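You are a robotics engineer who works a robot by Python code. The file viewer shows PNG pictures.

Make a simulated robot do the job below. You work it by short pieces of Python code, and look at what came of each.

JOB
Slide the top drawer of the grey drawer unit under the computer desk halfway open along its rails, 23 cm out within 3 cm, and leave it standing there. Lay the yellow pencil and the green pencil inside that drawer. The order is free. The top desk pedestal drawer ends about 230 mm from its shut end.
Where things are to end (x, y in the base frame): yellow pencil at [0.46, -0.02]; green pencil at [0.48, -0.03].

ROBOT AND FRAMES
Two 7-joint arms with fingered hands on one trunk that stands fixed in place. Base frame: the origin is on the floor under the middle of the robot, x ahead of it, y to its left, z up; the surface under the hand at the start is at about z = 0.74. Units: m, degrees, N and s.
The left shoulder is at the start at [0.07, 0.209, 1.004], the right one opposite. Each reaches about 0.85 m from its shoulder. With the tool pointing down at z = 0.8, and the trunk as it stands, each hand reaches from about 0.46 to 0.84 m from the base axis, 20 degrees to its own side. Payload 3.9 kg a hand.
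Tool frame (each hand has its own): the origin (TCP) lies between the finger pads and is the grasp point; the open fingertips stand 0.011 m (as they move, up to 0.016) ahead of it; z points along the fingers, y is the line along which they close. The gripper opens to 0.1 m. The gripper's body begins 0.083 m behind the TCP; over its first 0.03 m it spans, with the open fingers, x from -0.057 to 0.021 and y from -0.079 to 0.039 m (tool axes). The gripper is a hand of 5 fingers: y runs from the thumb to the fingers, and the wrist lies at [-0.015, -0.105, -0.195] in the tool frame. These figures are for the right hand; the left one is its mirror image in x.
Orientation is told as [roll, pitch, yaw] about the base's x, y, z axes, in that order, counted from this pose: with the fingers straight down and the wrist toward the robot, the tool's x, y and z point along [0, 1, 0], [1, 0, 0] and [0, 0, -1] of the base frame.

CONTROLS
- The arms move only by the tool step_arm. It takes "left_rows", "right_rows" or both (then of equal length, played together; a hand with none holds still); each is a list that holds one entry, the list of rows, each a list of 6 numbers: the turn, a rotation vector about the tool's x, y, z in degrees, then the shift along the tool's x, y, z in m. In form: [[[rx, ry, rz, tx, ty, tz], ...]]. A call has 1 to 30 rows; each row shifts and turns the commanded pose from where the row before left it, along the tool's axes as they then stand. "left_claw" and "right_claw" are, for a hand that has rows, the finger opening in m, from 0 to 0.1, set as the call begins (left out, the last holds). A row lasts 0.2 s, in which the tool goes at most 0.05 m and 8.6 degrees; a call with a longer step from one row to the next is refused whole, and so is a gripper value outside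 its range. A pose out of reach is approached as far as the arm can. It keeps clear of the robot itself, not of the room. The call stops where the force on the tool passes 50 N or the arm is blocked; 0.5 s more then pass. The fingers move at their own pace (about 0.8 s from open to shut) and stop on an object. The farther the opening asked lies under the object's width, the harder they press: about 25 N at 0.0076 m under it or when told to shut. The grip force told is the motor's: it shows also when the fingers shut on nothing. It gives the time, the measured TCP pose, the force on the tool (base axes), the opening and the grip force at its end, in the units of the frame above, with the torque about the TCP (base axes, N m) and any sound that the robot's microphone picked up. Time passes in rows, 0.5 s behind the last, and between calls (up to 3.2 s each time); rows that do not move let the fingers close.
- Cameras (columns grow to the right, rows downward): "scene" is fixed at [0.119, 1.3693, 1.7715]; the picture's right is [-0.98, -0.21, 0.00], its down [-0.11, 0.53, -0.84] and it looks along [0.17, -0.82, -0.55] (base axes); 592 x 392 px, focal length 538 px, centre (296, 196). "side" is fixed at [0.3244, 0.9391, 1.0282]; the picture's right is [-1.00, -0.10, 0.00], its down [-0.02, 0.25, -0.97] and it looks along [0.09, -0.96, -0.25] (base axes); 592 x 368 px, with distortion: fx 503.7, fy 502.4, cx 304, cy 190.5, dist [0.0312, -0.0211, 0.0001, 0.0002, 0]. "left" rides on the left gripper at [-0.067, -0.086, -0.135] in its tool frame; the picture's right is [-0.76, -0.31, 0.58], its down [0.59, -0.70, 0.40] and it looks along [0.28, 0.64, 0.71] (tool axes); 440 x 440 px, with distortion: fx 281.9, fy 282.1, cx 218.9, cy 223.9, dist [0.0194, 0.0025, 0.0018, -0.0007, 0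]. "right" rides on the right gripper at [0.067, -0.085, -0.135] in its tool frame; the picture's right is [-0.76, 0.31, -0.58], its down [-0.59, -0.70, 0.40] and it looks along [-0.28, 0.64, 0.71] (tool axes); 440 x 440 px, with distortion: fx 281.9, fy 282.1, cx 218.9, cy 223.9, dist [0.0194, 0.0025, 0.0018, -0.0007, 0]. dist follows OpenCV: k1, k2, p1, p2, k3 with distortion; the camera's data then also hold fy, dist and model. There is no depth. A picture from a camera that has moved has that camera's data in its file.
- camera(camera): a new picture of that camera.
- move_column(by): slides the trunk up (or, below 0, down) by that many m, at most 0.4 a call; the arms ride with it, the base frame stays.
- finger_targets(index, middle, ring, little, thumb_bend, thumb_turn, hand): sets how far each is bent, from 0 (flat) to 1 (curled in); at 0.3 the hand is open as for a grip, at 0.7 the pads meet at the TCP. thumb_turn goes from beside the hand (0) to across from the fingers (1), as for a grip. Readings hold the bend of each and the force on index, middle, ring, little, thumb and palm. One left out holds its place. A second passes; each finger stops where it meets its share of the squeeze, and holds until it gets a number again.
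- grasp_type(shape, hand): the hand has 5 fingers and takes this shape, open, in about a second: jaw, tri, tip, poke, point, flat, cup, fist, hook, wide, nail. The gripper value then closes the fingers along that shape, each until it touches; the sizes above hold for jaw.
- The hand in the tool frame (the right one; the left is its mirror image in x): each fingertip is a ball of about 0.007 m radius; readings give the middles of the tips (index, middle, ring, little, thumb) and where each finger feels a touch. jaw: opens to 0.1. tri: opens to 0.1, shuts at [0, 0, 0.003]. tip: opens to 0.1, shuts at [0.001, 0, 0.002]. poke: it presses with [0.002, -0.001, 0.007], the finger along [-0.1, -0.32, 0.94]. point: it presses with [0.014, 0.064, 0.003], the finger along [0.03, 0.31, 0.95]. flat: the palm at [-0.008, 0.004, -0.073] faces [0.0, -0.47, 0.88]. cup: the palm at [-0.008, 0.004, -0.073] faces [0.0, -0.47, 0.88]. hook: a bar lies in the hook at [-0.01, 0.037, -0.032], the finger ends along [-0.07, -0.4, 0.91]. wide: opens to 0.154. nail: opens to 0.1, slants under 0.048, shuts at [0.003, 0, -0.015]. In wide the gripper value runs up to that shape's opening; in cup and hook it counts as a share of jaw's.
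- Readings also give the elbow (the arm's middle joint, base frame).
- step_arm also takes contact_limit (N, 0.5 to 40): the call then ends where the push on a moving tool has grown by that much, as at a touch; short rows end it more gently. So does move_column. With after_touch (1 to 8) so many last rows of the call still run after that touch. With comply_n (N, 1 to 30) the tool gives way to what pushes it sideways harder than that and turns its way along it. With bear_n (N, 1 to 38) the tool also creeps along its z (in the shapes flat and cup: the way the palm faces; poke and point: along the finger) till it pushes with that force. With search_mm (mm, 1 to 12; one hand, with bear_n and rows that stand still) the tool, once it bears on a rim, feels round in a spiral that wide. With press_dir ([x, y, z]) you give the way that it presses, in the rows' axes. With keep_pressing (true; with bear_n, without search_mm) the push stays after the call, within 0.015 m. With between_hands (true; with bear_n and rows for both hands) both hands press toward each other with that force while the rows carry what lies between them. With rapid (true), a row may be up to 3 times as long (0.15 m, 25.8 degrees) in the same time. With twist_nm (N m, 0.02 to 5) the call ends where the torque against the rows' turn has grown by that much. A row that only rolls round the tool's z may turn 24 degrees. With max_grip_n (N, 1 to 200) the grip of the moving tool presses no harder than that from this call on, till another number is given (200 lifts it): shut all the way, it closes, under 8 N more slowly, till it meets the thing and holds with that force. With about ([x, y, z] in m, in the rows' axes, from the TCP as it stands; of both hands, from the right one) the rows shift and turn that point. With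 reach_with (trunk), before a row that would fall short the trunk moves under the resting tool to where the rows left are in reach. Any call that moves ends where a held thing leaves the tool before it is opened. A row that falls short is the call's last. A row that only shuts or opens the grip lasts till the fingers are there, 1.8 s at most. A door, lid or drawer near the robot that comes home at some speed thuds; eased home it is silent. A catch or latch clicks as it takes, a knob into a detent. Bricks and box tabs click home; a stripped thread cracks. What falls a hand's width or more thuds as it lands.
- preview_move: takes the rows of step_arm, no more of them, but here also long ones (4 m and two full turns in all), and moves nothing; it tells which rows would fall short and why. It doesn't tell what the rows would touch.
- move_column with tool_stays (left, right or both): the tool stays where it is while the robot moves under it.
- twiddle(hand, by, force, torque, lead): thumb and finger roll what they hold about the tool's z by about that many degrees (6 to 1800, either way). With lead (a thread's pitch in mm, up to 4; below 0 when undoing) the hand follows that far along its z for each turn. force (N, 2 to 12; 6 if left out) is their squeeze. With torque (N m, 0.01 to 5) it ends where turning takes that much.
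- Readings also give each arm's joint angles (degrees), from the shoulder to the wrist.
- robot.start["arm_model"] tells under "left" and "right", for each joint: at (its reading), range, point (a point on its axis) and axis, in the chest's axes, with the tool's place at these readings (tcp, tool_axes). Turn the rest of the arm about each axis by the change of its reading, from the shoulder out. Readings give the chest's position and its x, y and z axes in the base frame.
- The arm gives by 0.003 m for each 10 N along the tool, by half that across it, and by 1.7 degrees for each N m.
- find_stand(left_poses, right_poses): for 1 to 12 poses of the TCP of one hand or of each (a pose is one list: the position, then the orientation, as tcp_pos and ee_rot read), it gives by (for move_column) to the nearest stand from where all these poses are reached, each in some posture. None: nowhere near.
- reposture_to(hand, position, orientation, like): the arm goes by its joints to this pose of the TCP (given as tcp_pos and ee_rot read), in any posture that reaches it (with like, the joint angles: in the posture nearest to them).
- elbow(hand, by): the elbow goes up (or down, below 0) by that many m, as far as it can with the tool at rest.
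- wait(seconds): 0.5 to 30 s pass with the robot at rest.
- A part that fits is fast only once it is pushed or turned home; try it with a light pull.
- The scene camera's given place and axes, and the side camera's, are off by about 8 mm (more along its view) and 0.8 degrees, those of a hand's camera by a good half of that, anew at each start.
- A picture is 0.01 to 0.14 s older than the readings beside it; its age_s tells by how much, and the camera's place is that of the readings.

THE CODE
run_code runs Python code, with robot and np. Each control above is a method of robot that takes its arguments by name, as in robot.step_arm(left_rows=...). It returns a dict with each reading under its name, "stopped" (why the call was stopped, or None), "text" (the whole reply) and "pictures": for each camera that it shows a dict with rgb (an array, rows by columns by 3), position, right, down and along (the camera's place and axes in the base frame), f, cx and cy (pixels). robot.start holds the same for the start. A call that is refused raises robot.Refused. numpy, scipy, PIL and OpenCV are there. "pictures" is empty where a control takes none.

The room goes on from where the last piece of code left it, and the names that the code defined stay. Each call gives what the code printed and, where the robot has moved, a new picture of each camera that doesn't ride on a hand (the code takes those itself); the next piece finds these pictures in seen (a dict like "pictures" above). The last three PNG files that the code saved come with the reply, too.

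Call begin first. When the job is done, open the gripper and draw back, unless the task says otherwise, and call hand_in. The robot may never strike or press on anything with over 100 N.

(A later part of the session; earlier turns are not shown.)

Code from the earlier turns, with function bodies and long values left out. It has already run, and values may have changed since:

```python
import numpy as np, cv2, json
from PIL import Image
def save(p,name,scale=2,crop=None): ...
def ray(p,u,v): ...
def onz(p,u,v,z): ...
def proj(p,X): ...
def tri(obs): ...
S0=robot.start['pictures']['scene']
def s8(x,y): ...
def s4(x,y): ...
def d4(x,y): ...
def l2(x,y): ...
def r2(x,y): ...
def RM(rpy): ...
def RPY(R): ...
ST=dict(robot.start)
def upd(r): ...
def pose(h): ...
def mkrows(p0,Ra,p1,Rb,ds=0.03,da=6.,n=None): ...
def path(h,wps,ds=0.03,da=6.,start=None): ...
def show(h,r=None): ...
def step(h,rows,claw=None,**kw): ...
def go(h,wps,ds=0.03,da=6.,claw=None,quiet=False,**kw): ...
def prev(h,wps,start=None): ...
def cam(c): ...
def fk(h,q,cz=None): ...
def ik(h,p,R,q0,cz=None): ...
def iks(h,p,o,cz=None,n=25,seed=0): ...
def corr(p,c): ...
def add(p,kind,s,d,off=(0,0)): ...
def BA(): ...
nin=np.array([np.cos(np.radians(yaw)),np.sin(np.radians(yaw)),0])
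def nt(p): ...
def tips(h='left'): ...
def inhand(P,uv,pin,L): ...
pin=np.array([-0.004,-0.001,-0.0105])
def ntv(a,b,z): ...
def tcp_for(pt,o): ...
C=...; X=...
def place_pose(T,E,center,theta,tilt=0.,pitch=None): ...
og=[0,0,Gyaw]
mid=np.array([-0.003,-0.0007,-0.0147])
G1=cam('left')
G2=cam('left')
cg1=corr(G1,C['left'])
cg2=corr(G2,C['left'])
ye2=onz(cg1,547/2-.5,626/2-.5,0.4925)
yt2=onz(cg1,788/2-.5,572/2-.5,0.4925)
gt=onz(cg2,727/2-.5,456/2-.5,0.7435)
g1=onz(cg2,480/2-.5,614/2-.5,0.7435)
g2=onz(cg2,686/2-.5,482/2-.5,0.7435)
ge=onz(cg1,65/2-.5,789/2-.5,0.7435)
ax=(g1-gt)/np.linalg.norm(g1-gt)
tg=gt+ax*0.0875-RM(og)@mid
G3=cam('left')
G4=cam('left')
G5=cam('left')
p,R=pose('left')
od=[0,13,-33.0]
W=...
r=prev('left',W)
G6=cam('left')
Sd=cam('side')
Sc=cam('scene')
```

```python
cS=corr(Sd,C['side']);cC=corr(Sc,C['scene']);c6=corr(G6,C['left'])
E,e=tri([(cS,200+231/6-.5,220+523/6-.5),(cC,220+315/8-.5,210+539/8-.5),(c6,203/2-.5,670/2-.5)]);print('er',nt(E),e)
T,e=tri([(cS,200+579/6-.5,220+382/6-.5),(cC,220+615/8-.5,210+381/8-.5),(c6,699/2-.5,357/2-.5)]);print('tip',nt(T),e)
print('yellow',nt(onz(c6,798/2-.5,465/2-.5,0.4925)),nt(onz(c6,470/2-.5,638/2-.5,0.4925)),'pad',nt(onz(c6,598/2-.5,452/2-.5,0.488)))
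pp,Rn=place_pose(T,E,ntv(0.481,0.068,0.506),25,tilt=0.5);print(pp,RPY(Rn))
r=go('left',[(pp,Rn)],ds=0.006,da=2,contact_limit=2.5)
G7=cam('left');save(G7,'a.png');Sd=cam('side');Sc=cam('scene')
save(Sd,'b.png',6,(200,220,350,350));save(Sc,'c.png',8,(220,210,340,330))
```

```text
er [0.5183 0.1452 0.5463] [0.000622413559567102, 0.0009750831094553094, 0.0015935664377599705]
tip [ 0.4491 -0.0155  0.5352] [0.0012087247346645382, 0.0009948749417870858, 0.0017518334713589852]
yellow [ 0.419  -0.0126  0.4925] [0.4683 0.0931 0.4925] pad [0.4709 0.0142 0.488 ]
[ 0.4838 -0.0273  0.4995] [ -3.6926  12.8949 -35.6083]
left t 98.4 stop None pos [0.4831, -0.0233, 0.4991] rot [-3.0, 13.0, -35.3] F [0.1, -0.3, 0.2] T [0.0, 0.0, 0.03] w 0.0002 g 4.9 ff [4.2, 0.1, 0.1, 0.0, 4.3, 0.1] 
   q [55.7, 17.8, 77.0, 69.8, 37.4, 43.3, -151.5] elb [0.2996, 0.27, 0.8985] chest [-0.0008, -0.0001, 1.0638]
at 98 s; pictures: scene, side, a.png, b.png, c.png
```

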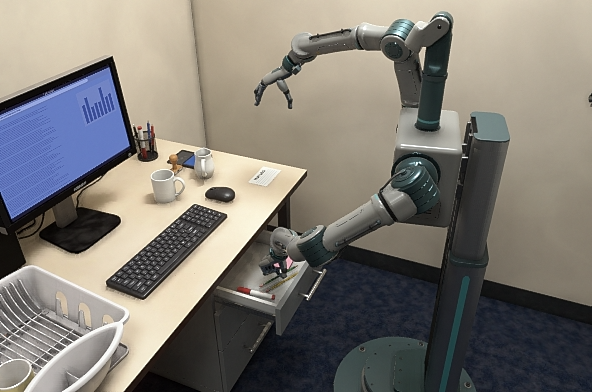

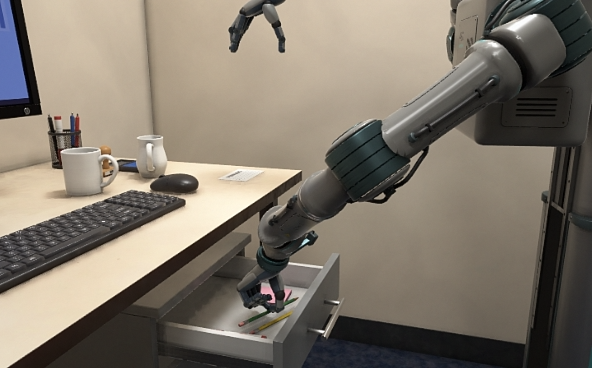

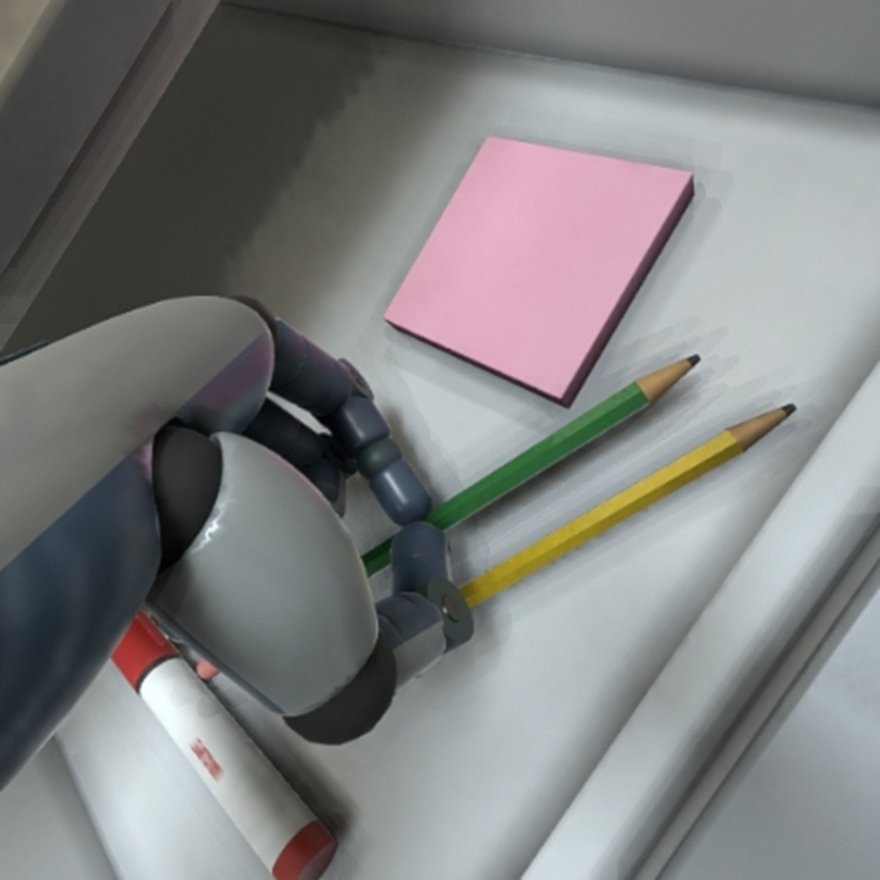

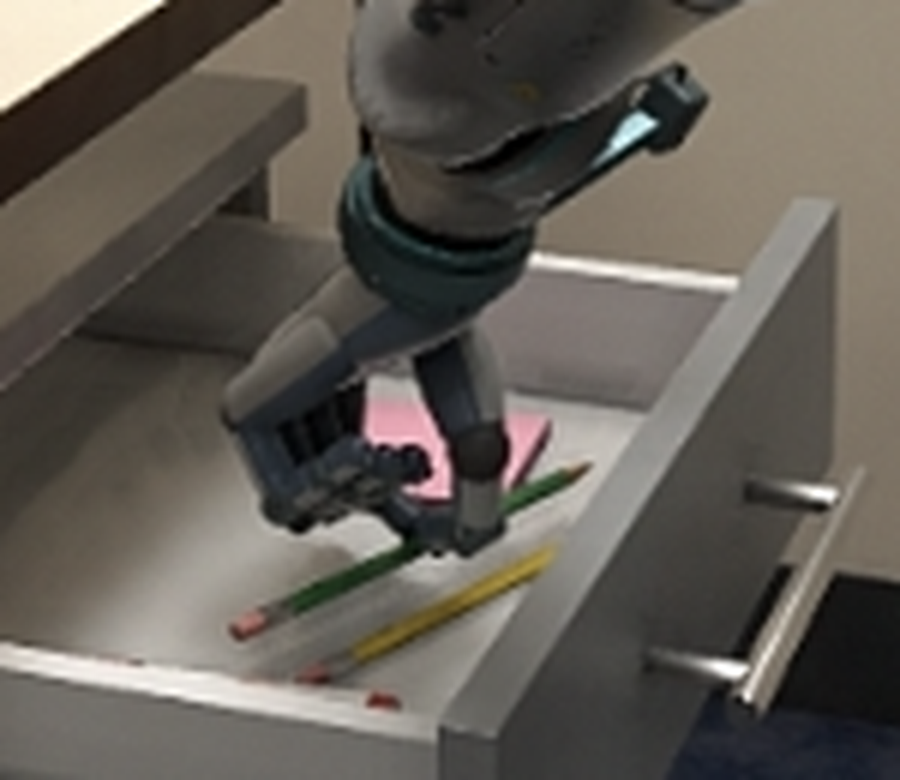

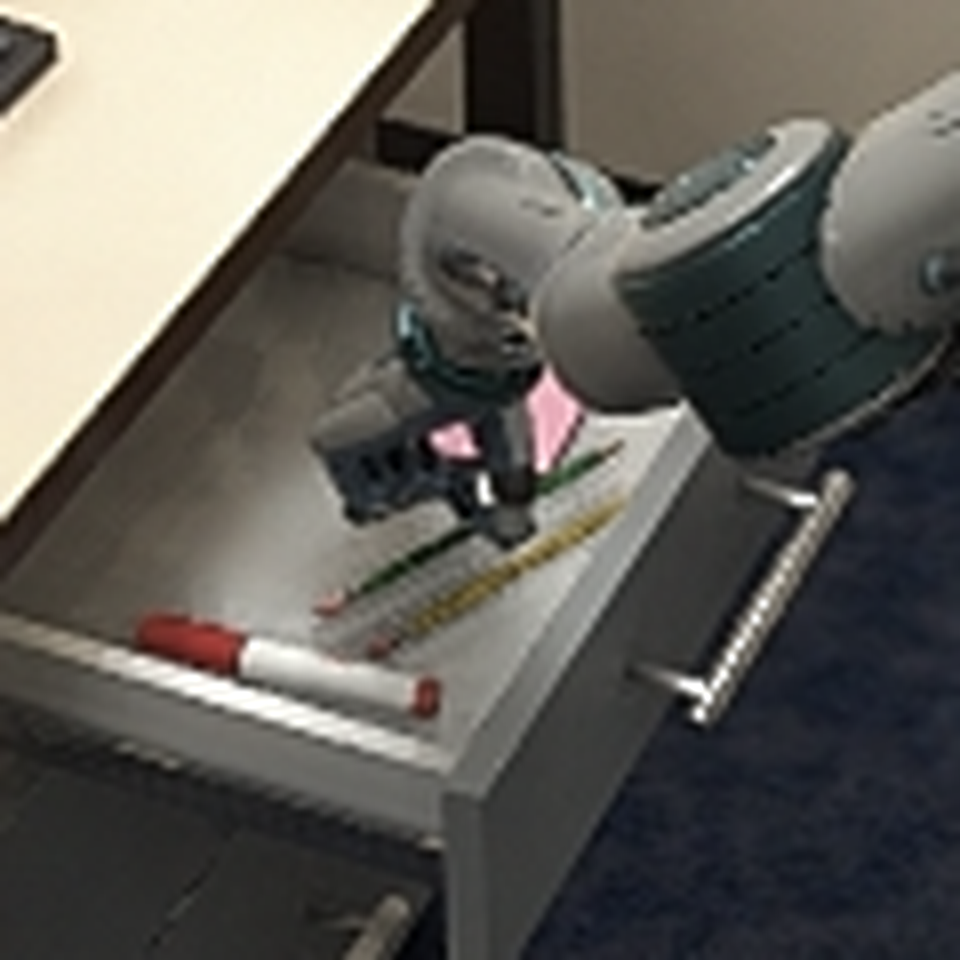

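```python
p,R=pose('left')
go('left',[(p+[0.001,-0.003,-0.004],None)],ds=0.003)
p,R=pose('left')
r=go('left',[(p+[0,0,-0.013],None)],ds=0.0015,contact_limit=1.5)
p,R=pose('left');print('pinch',nt(p+R@pin),ST['left_touch'])
G8=cam('left');save(G8,'a.png');Sd=cam('side')
save(Sd,'b.png',8,(220,270,320,350))
```

```text
left t 99.1 stop None pos [0.4836, -0.0296, 0.4942] rot [-3.4, 13.3, -35.3] F [0.2, -0.9, 0.2] T [-0.01, -0.02, -0.01] w 0.0002 g 5.3 ff [4.2, 0.0, 0.0, 0.0, 4.5, 0.1] 
   q [55.3, 16.4, 77.0, 67.5, 39.0, 42.6, -152.7] elb [0.2981, 0.2615, 0.894] chest [-0.0008, -0.0001, 1.0638]
left t 101.5 stop stopped in row 9 (left hand): the force on the tool changed by as much as was asked; the commanded pose now lies on the row's line, as far along as the tool got pos [0.485, -0.0291, 0.4843] rot [-3.4, 13.3, -35.3] F [-0.5, -0.1, 0.8] T [0.01, -0.02, 0.02] w 0.0002 g 4.9 ff [4.4, 0.0, 0.0, 0.1, 4.8, 0.0] 
   q [53.4, 15.4, 78.3, 64.9, 38.9, 41.7, -154.2] elb [0.2976, 0.2556, 0.8902] chest [-0.0009, -0.0001, 1.0634]
pinch [0.4805 0.0687 0.495 ] [[-0.0025, 0.0035, -0.011], None, None, None, [-0.0032, -0.0045, -0.0103]]
at 101 s; pictures: scene, side, a.png, b.png
```

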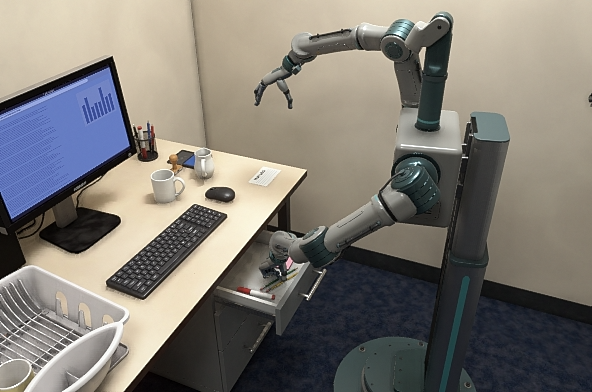

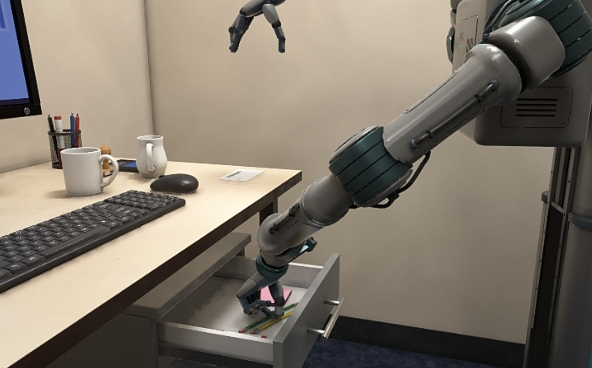

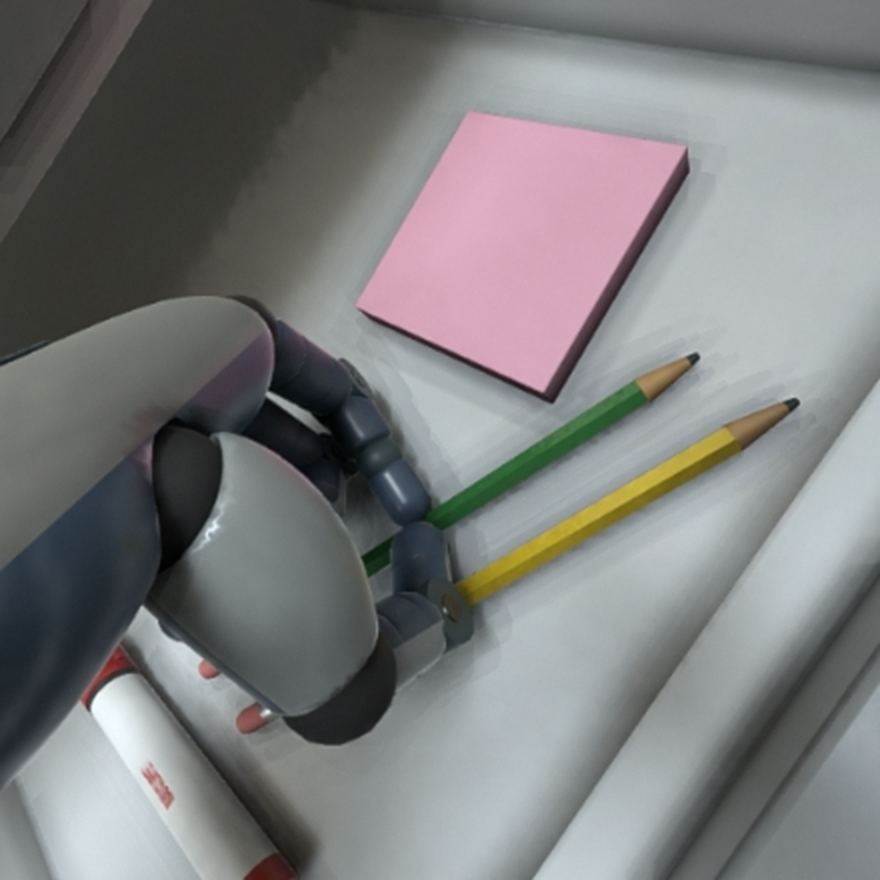

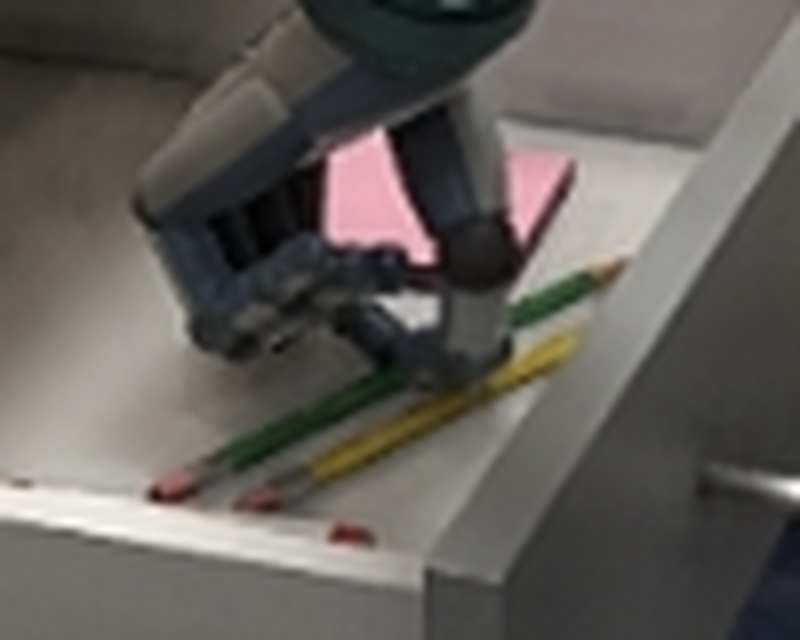

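```python
p,R=pose('left')
rows=path('left',[(p+[0,0,0.001],None)])+[[0]*6]*4
r=step('left',rows,claw=0.009);show('left')
G9=cam('left');save(G9,'a.png')
p,R=pose('left')
go('left',[(p+[0,0,0.02],None)],ds=0.004,contact_limit=3)
p,R=pose('left')
go('left',[(p+[-0.005,0,0.06],None)],ds=0.012)
G10=cam('left');save(G10,'b.png')
go('left',[(ntv(0.438,0.08,0.65),[0,8,-28]),(ntv(0.438,0.10,0.74),[0,10,-20])],ds=0.02,da=4)
G11=cam('left');save(G11,'c.png')
```

```text
left t 102.9 stop None pos [0.4846, -0.029, 0.4846] rot [-3.4, 13.3, -35.3] F [-0.5, -0.8, 0.4] T [0.0, -0.03, 0.02] w 0.0088 g 0.0 ff [0.7, 0.1, 0.0, 0.0, 0.0, 0.0] 
   q [53.5, 15.6, 78.3, 65.3, 38.8, 41.8, -154.1] elb [0.2943, 0.2568, 0.8897] chest [-0.0009, -0.0001, 1.0634]
left t 104.2 stop None pos [0.4844, -0.0282, 0.5051] rot [-3.3, 13.1, -35.2] F [0.0, 0.0, -0.1] T [-0.01, -0.02, 0.02] w 0.0081 g 0.1 ff [0.1, 0.0, 0.0, 0.0, 0.1, 0.0] 
   q [56.0, 17.8, 77.7, 70.3, 38.0, 44.5, -152.6] elb [0.3036, 0.2682, 0.8984] chest [-0.0008, -0.0001, 1.0634]
left t 105.8 stop None pos [0.4802, -0.0284, 0.5655] rot [-3.3, 13.3, -35.2] F [0.0, -0.1, -0.5] T [0.02, -0.02, 0.0] w 0.0081 g 0.1 ff [0.0, 0.0, 0.0, 0.1, 0.0, 0.0] 
   q [62.3, 23.5, 77.9, 83.5, 36.6, 52.4, -150.8] elb [0.3123, 0.2972, 0.9284] chest [-0.0002, 0.0007, 1.0623]
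left t 108.2 stop None pos [0.4477, 0.0071, 0.7399] rot [-0.4, 9.7, -20.5] F [-0.1, 0.2, 0.4] T [-0.01, 0.01, 0.01] w 0.0081 g 0.1 ff [0.1, 0.1, 0.1, 0.0, 0.1, 0.0] 
   q [78.4, 39.7, 81.9, 118.6, 26.2, 80.7, -135.7] elb [0.3046, 0.3714, 1.0105] chest [-0.0008, -0.0011, 1.0623]
at 108 s; pictures: scene, side, a.png, b.png, c.png
```

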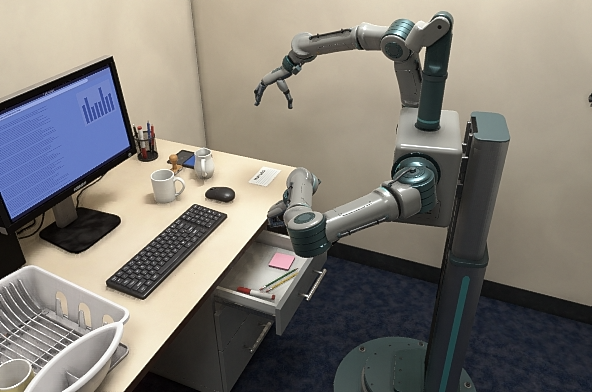

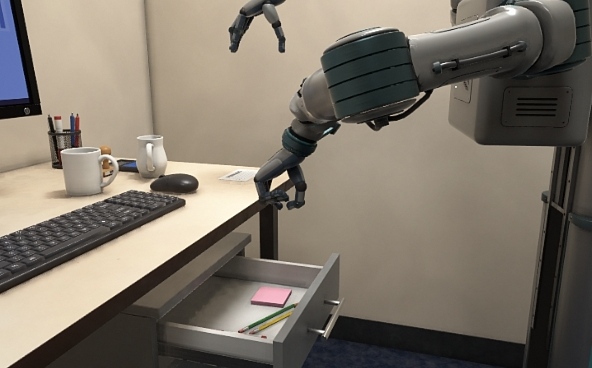

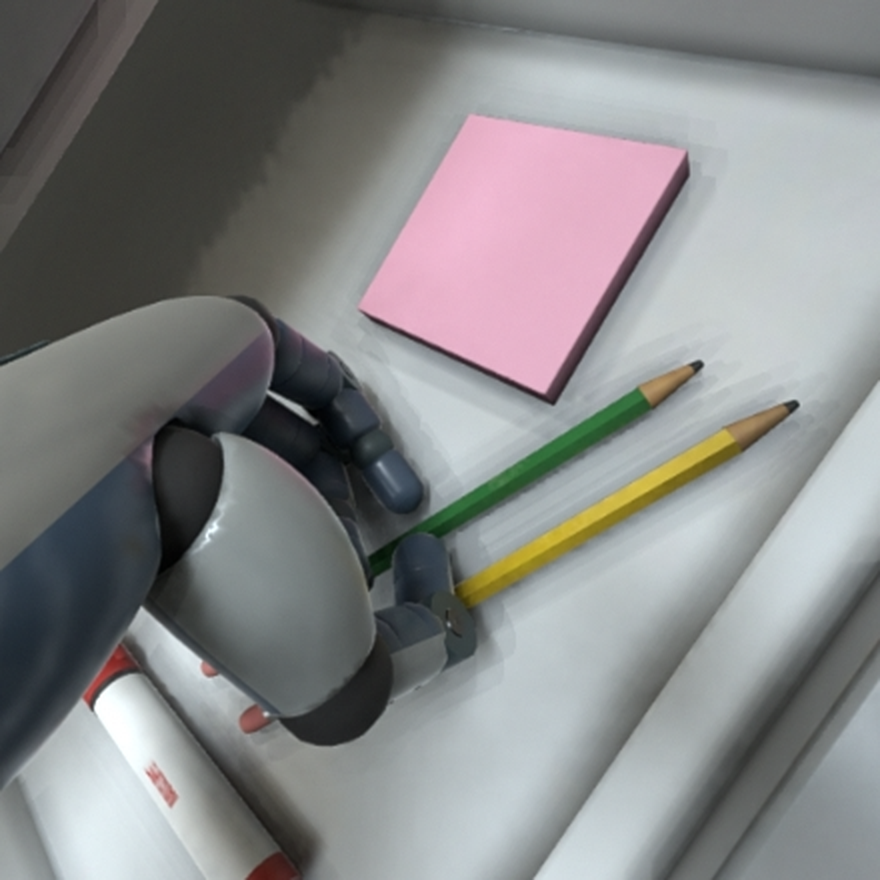

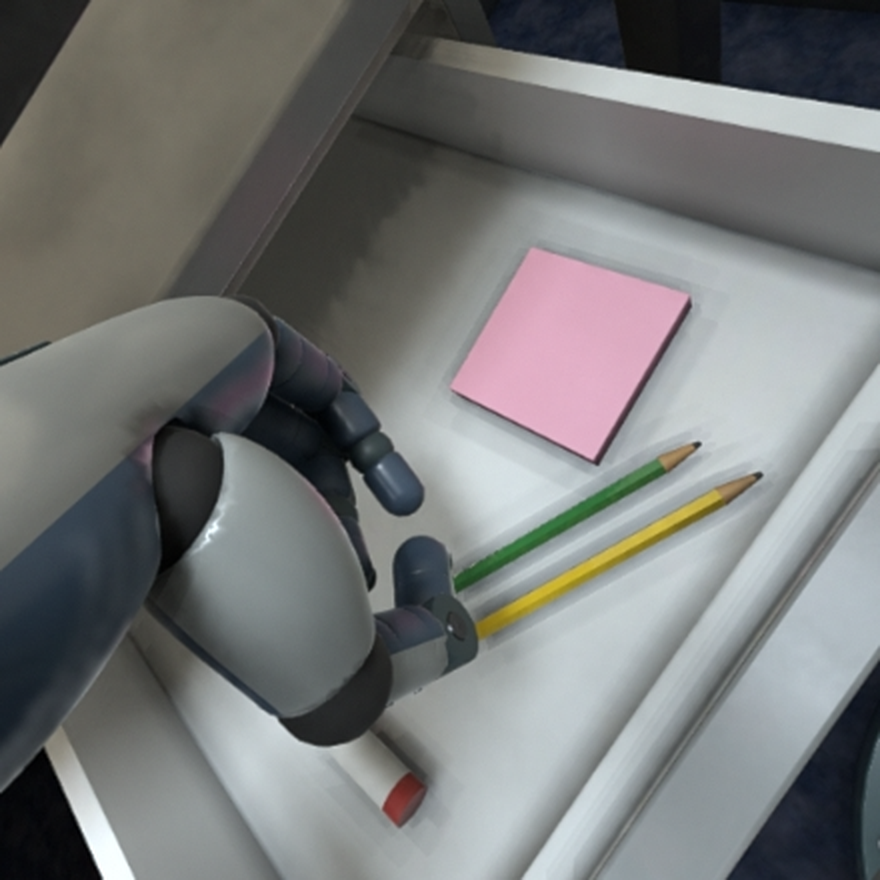

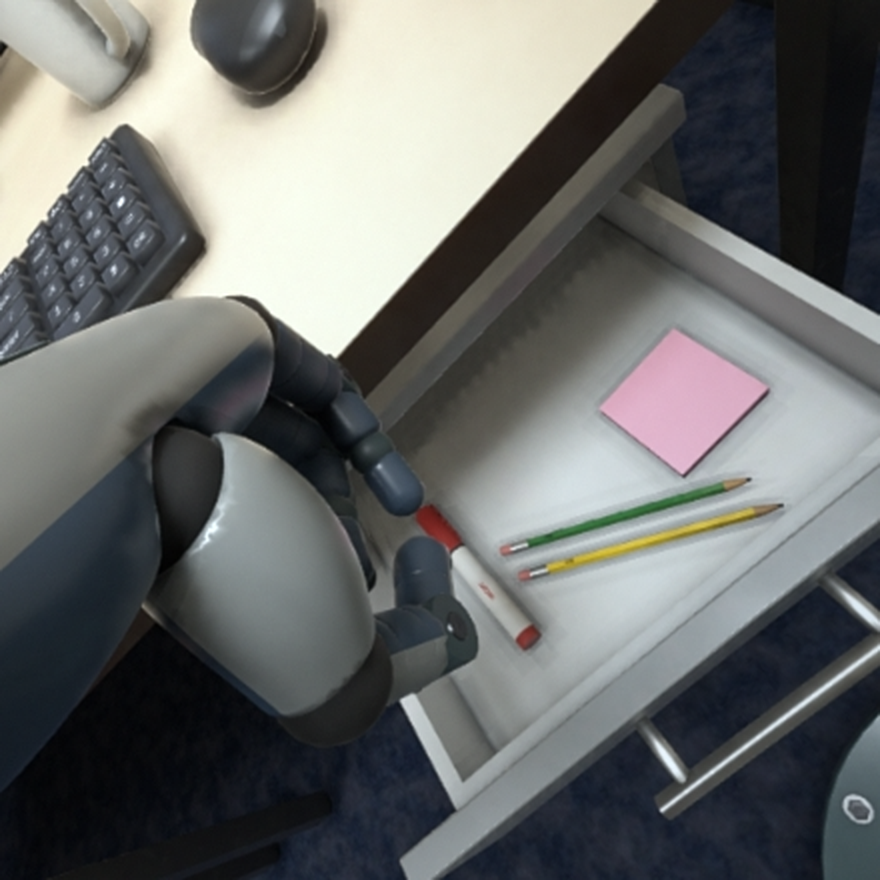

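```python
c=corr(G11,C['left'])
def pz(u,v,z): return onz(c,u/2-.5,v/2-.5,z)
print('green',(pz(501,552,.4925)+pz(751,480,.4925))/2,'yellow',(pz(520,577,.4925)+pz(784,506,.4925))/2)
print('travel by handle',(X['h1l']-pz(663,807,X['h1l'][2]))@nin,'by front corner',(X['dtr']-pz(412,880,0.5717))@nin)
W=[(ntv(0.44,0.09,0.84),[0,5,-15]),([0.52,0.12,0.93],[0,0,-10])]
r=prev('left',W)
go('left',W,ds=0.02,da=4)
upd(robot.grasp_type(shape='jaw',hand='left'))
step('left',[[0]*6]*4,claw=0.1,max_grip_n=200)
upd(robot.wait(seconds=3));show('left')
F1=cam('scene');F2=cam('side');F3=cam('left')
im=np.hstack([S0['rgb'],F1['rgb']]);Image.fromarray(im.astype(np.uint8)).resize((1776,588),Image.LANCZOS).save('a.png')
save(F2,'b.png',5,(190,240,360,368));save(F3,'c.png')
```

```text
green [ 0.4836 -0.0338  0.4925] yellow [ 0.4604 -0.0294  0.4925]
travel by handle 0.2317272308432441 by front corner 0.23223880264656224
4 every row is in reach
left fingertips at the last pose, as now bent (base frame): [[0.532, 0.114, 0.944], [0.51, 0.13, 0.963], [0.509, 0.145, 0.971], [0.511, 0.154, 0.98], [0.507, 0.12, 0.945]]
left t 111.7 stop None pos [0.5203, 0.1188, 0.9318] rot [0.0, 0.0, -9.6] F [0.3, 0.4, 0.2] T [0.0, 0.01, -0.01] w 0.0081 g 0.0 ff [0.1, 0.1, 0.0, 0.0, 0.1, 0.1] 
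   q [97.3, 58.3, 93.5, 121.4, 41.9, 88.9, -149.6] elb [0.2449, 0.4375, 1.086] chest [-0.0, -0.0004, 1.0614]
left t 116.5 stop None pos [0.5201, 0.1188, 0.9316] rot [0.0, 0.1, -9.6] F [0.2, -0.9, -0.5] T [0.0, 0.0, -0.01] w 0.0982 g 0.0 ff [0.1, 0.0, 0.0, 0.0, 0.0, 0.0] 
   q [97.3, 58.4, 93.5, 121.4, 41.9, 89.0, -149.6] elb [0.2473, 0.437, 1.0816] chest [-0.0, -0.0006, 1.0614]
at 117 s; pictures: scene, side, a.png, b.png, c.png
```

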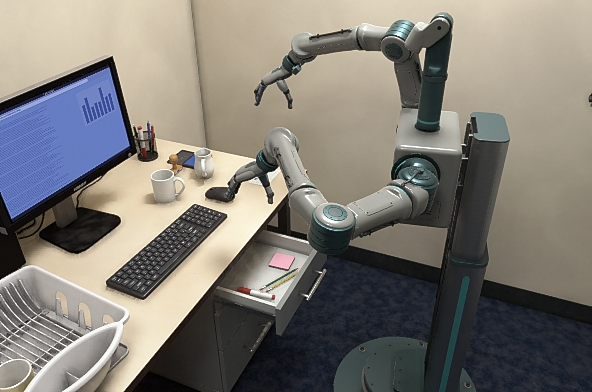

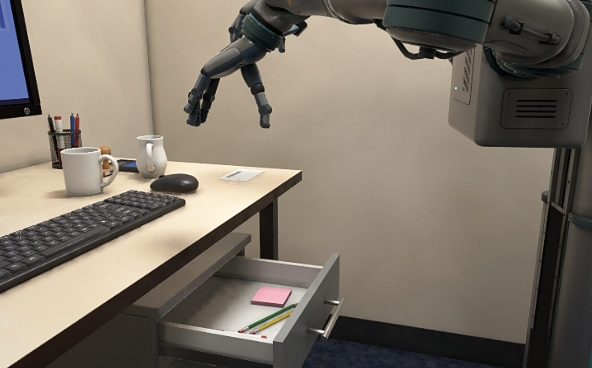

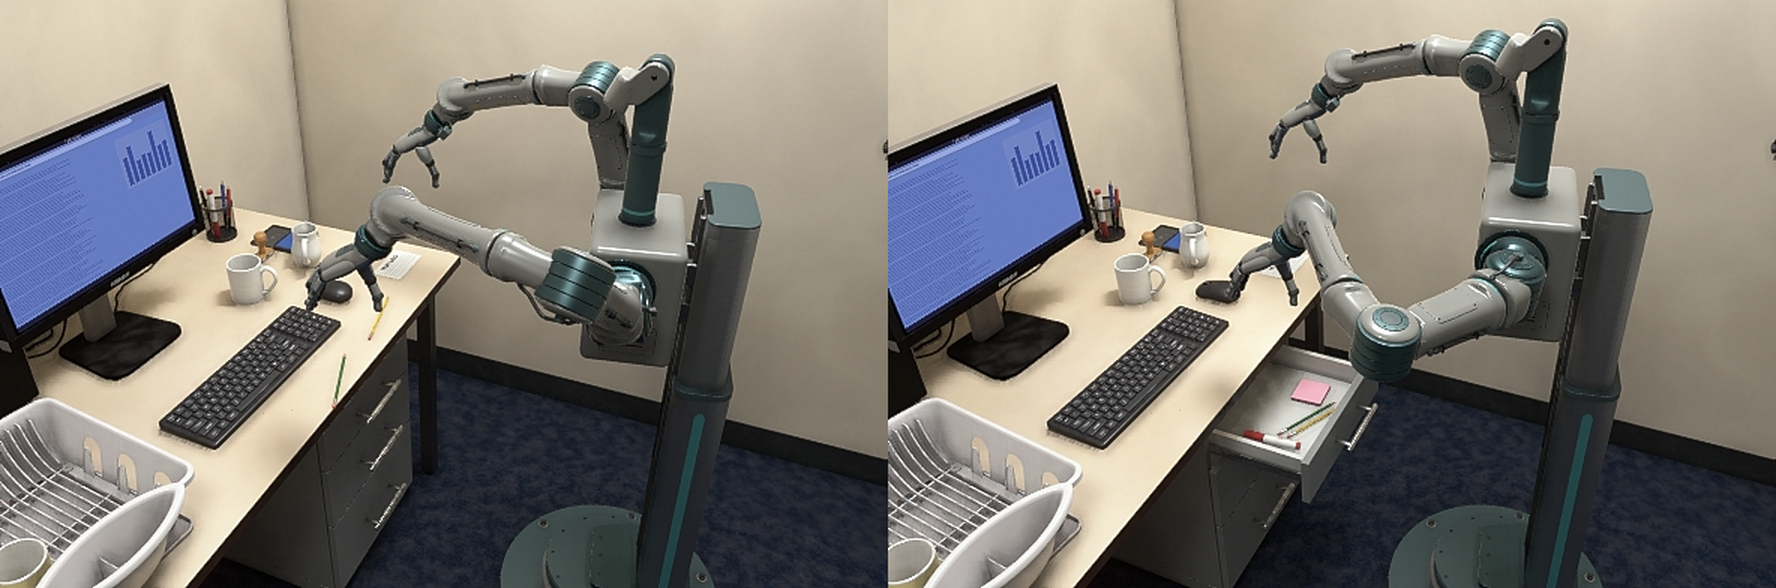

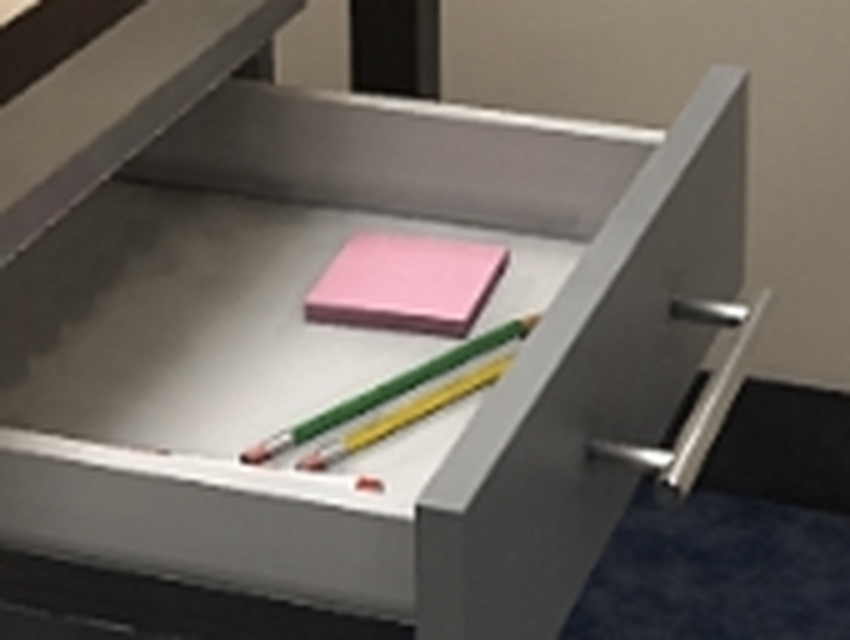

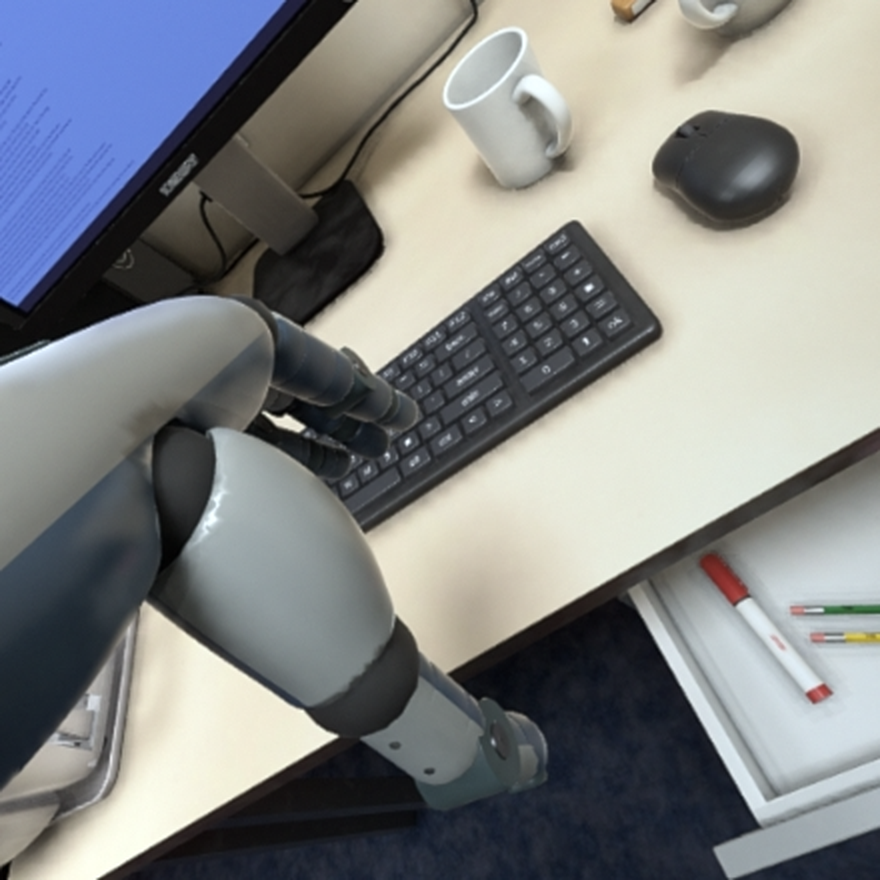

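Request:
hand_in()

```text
Handed in.
```

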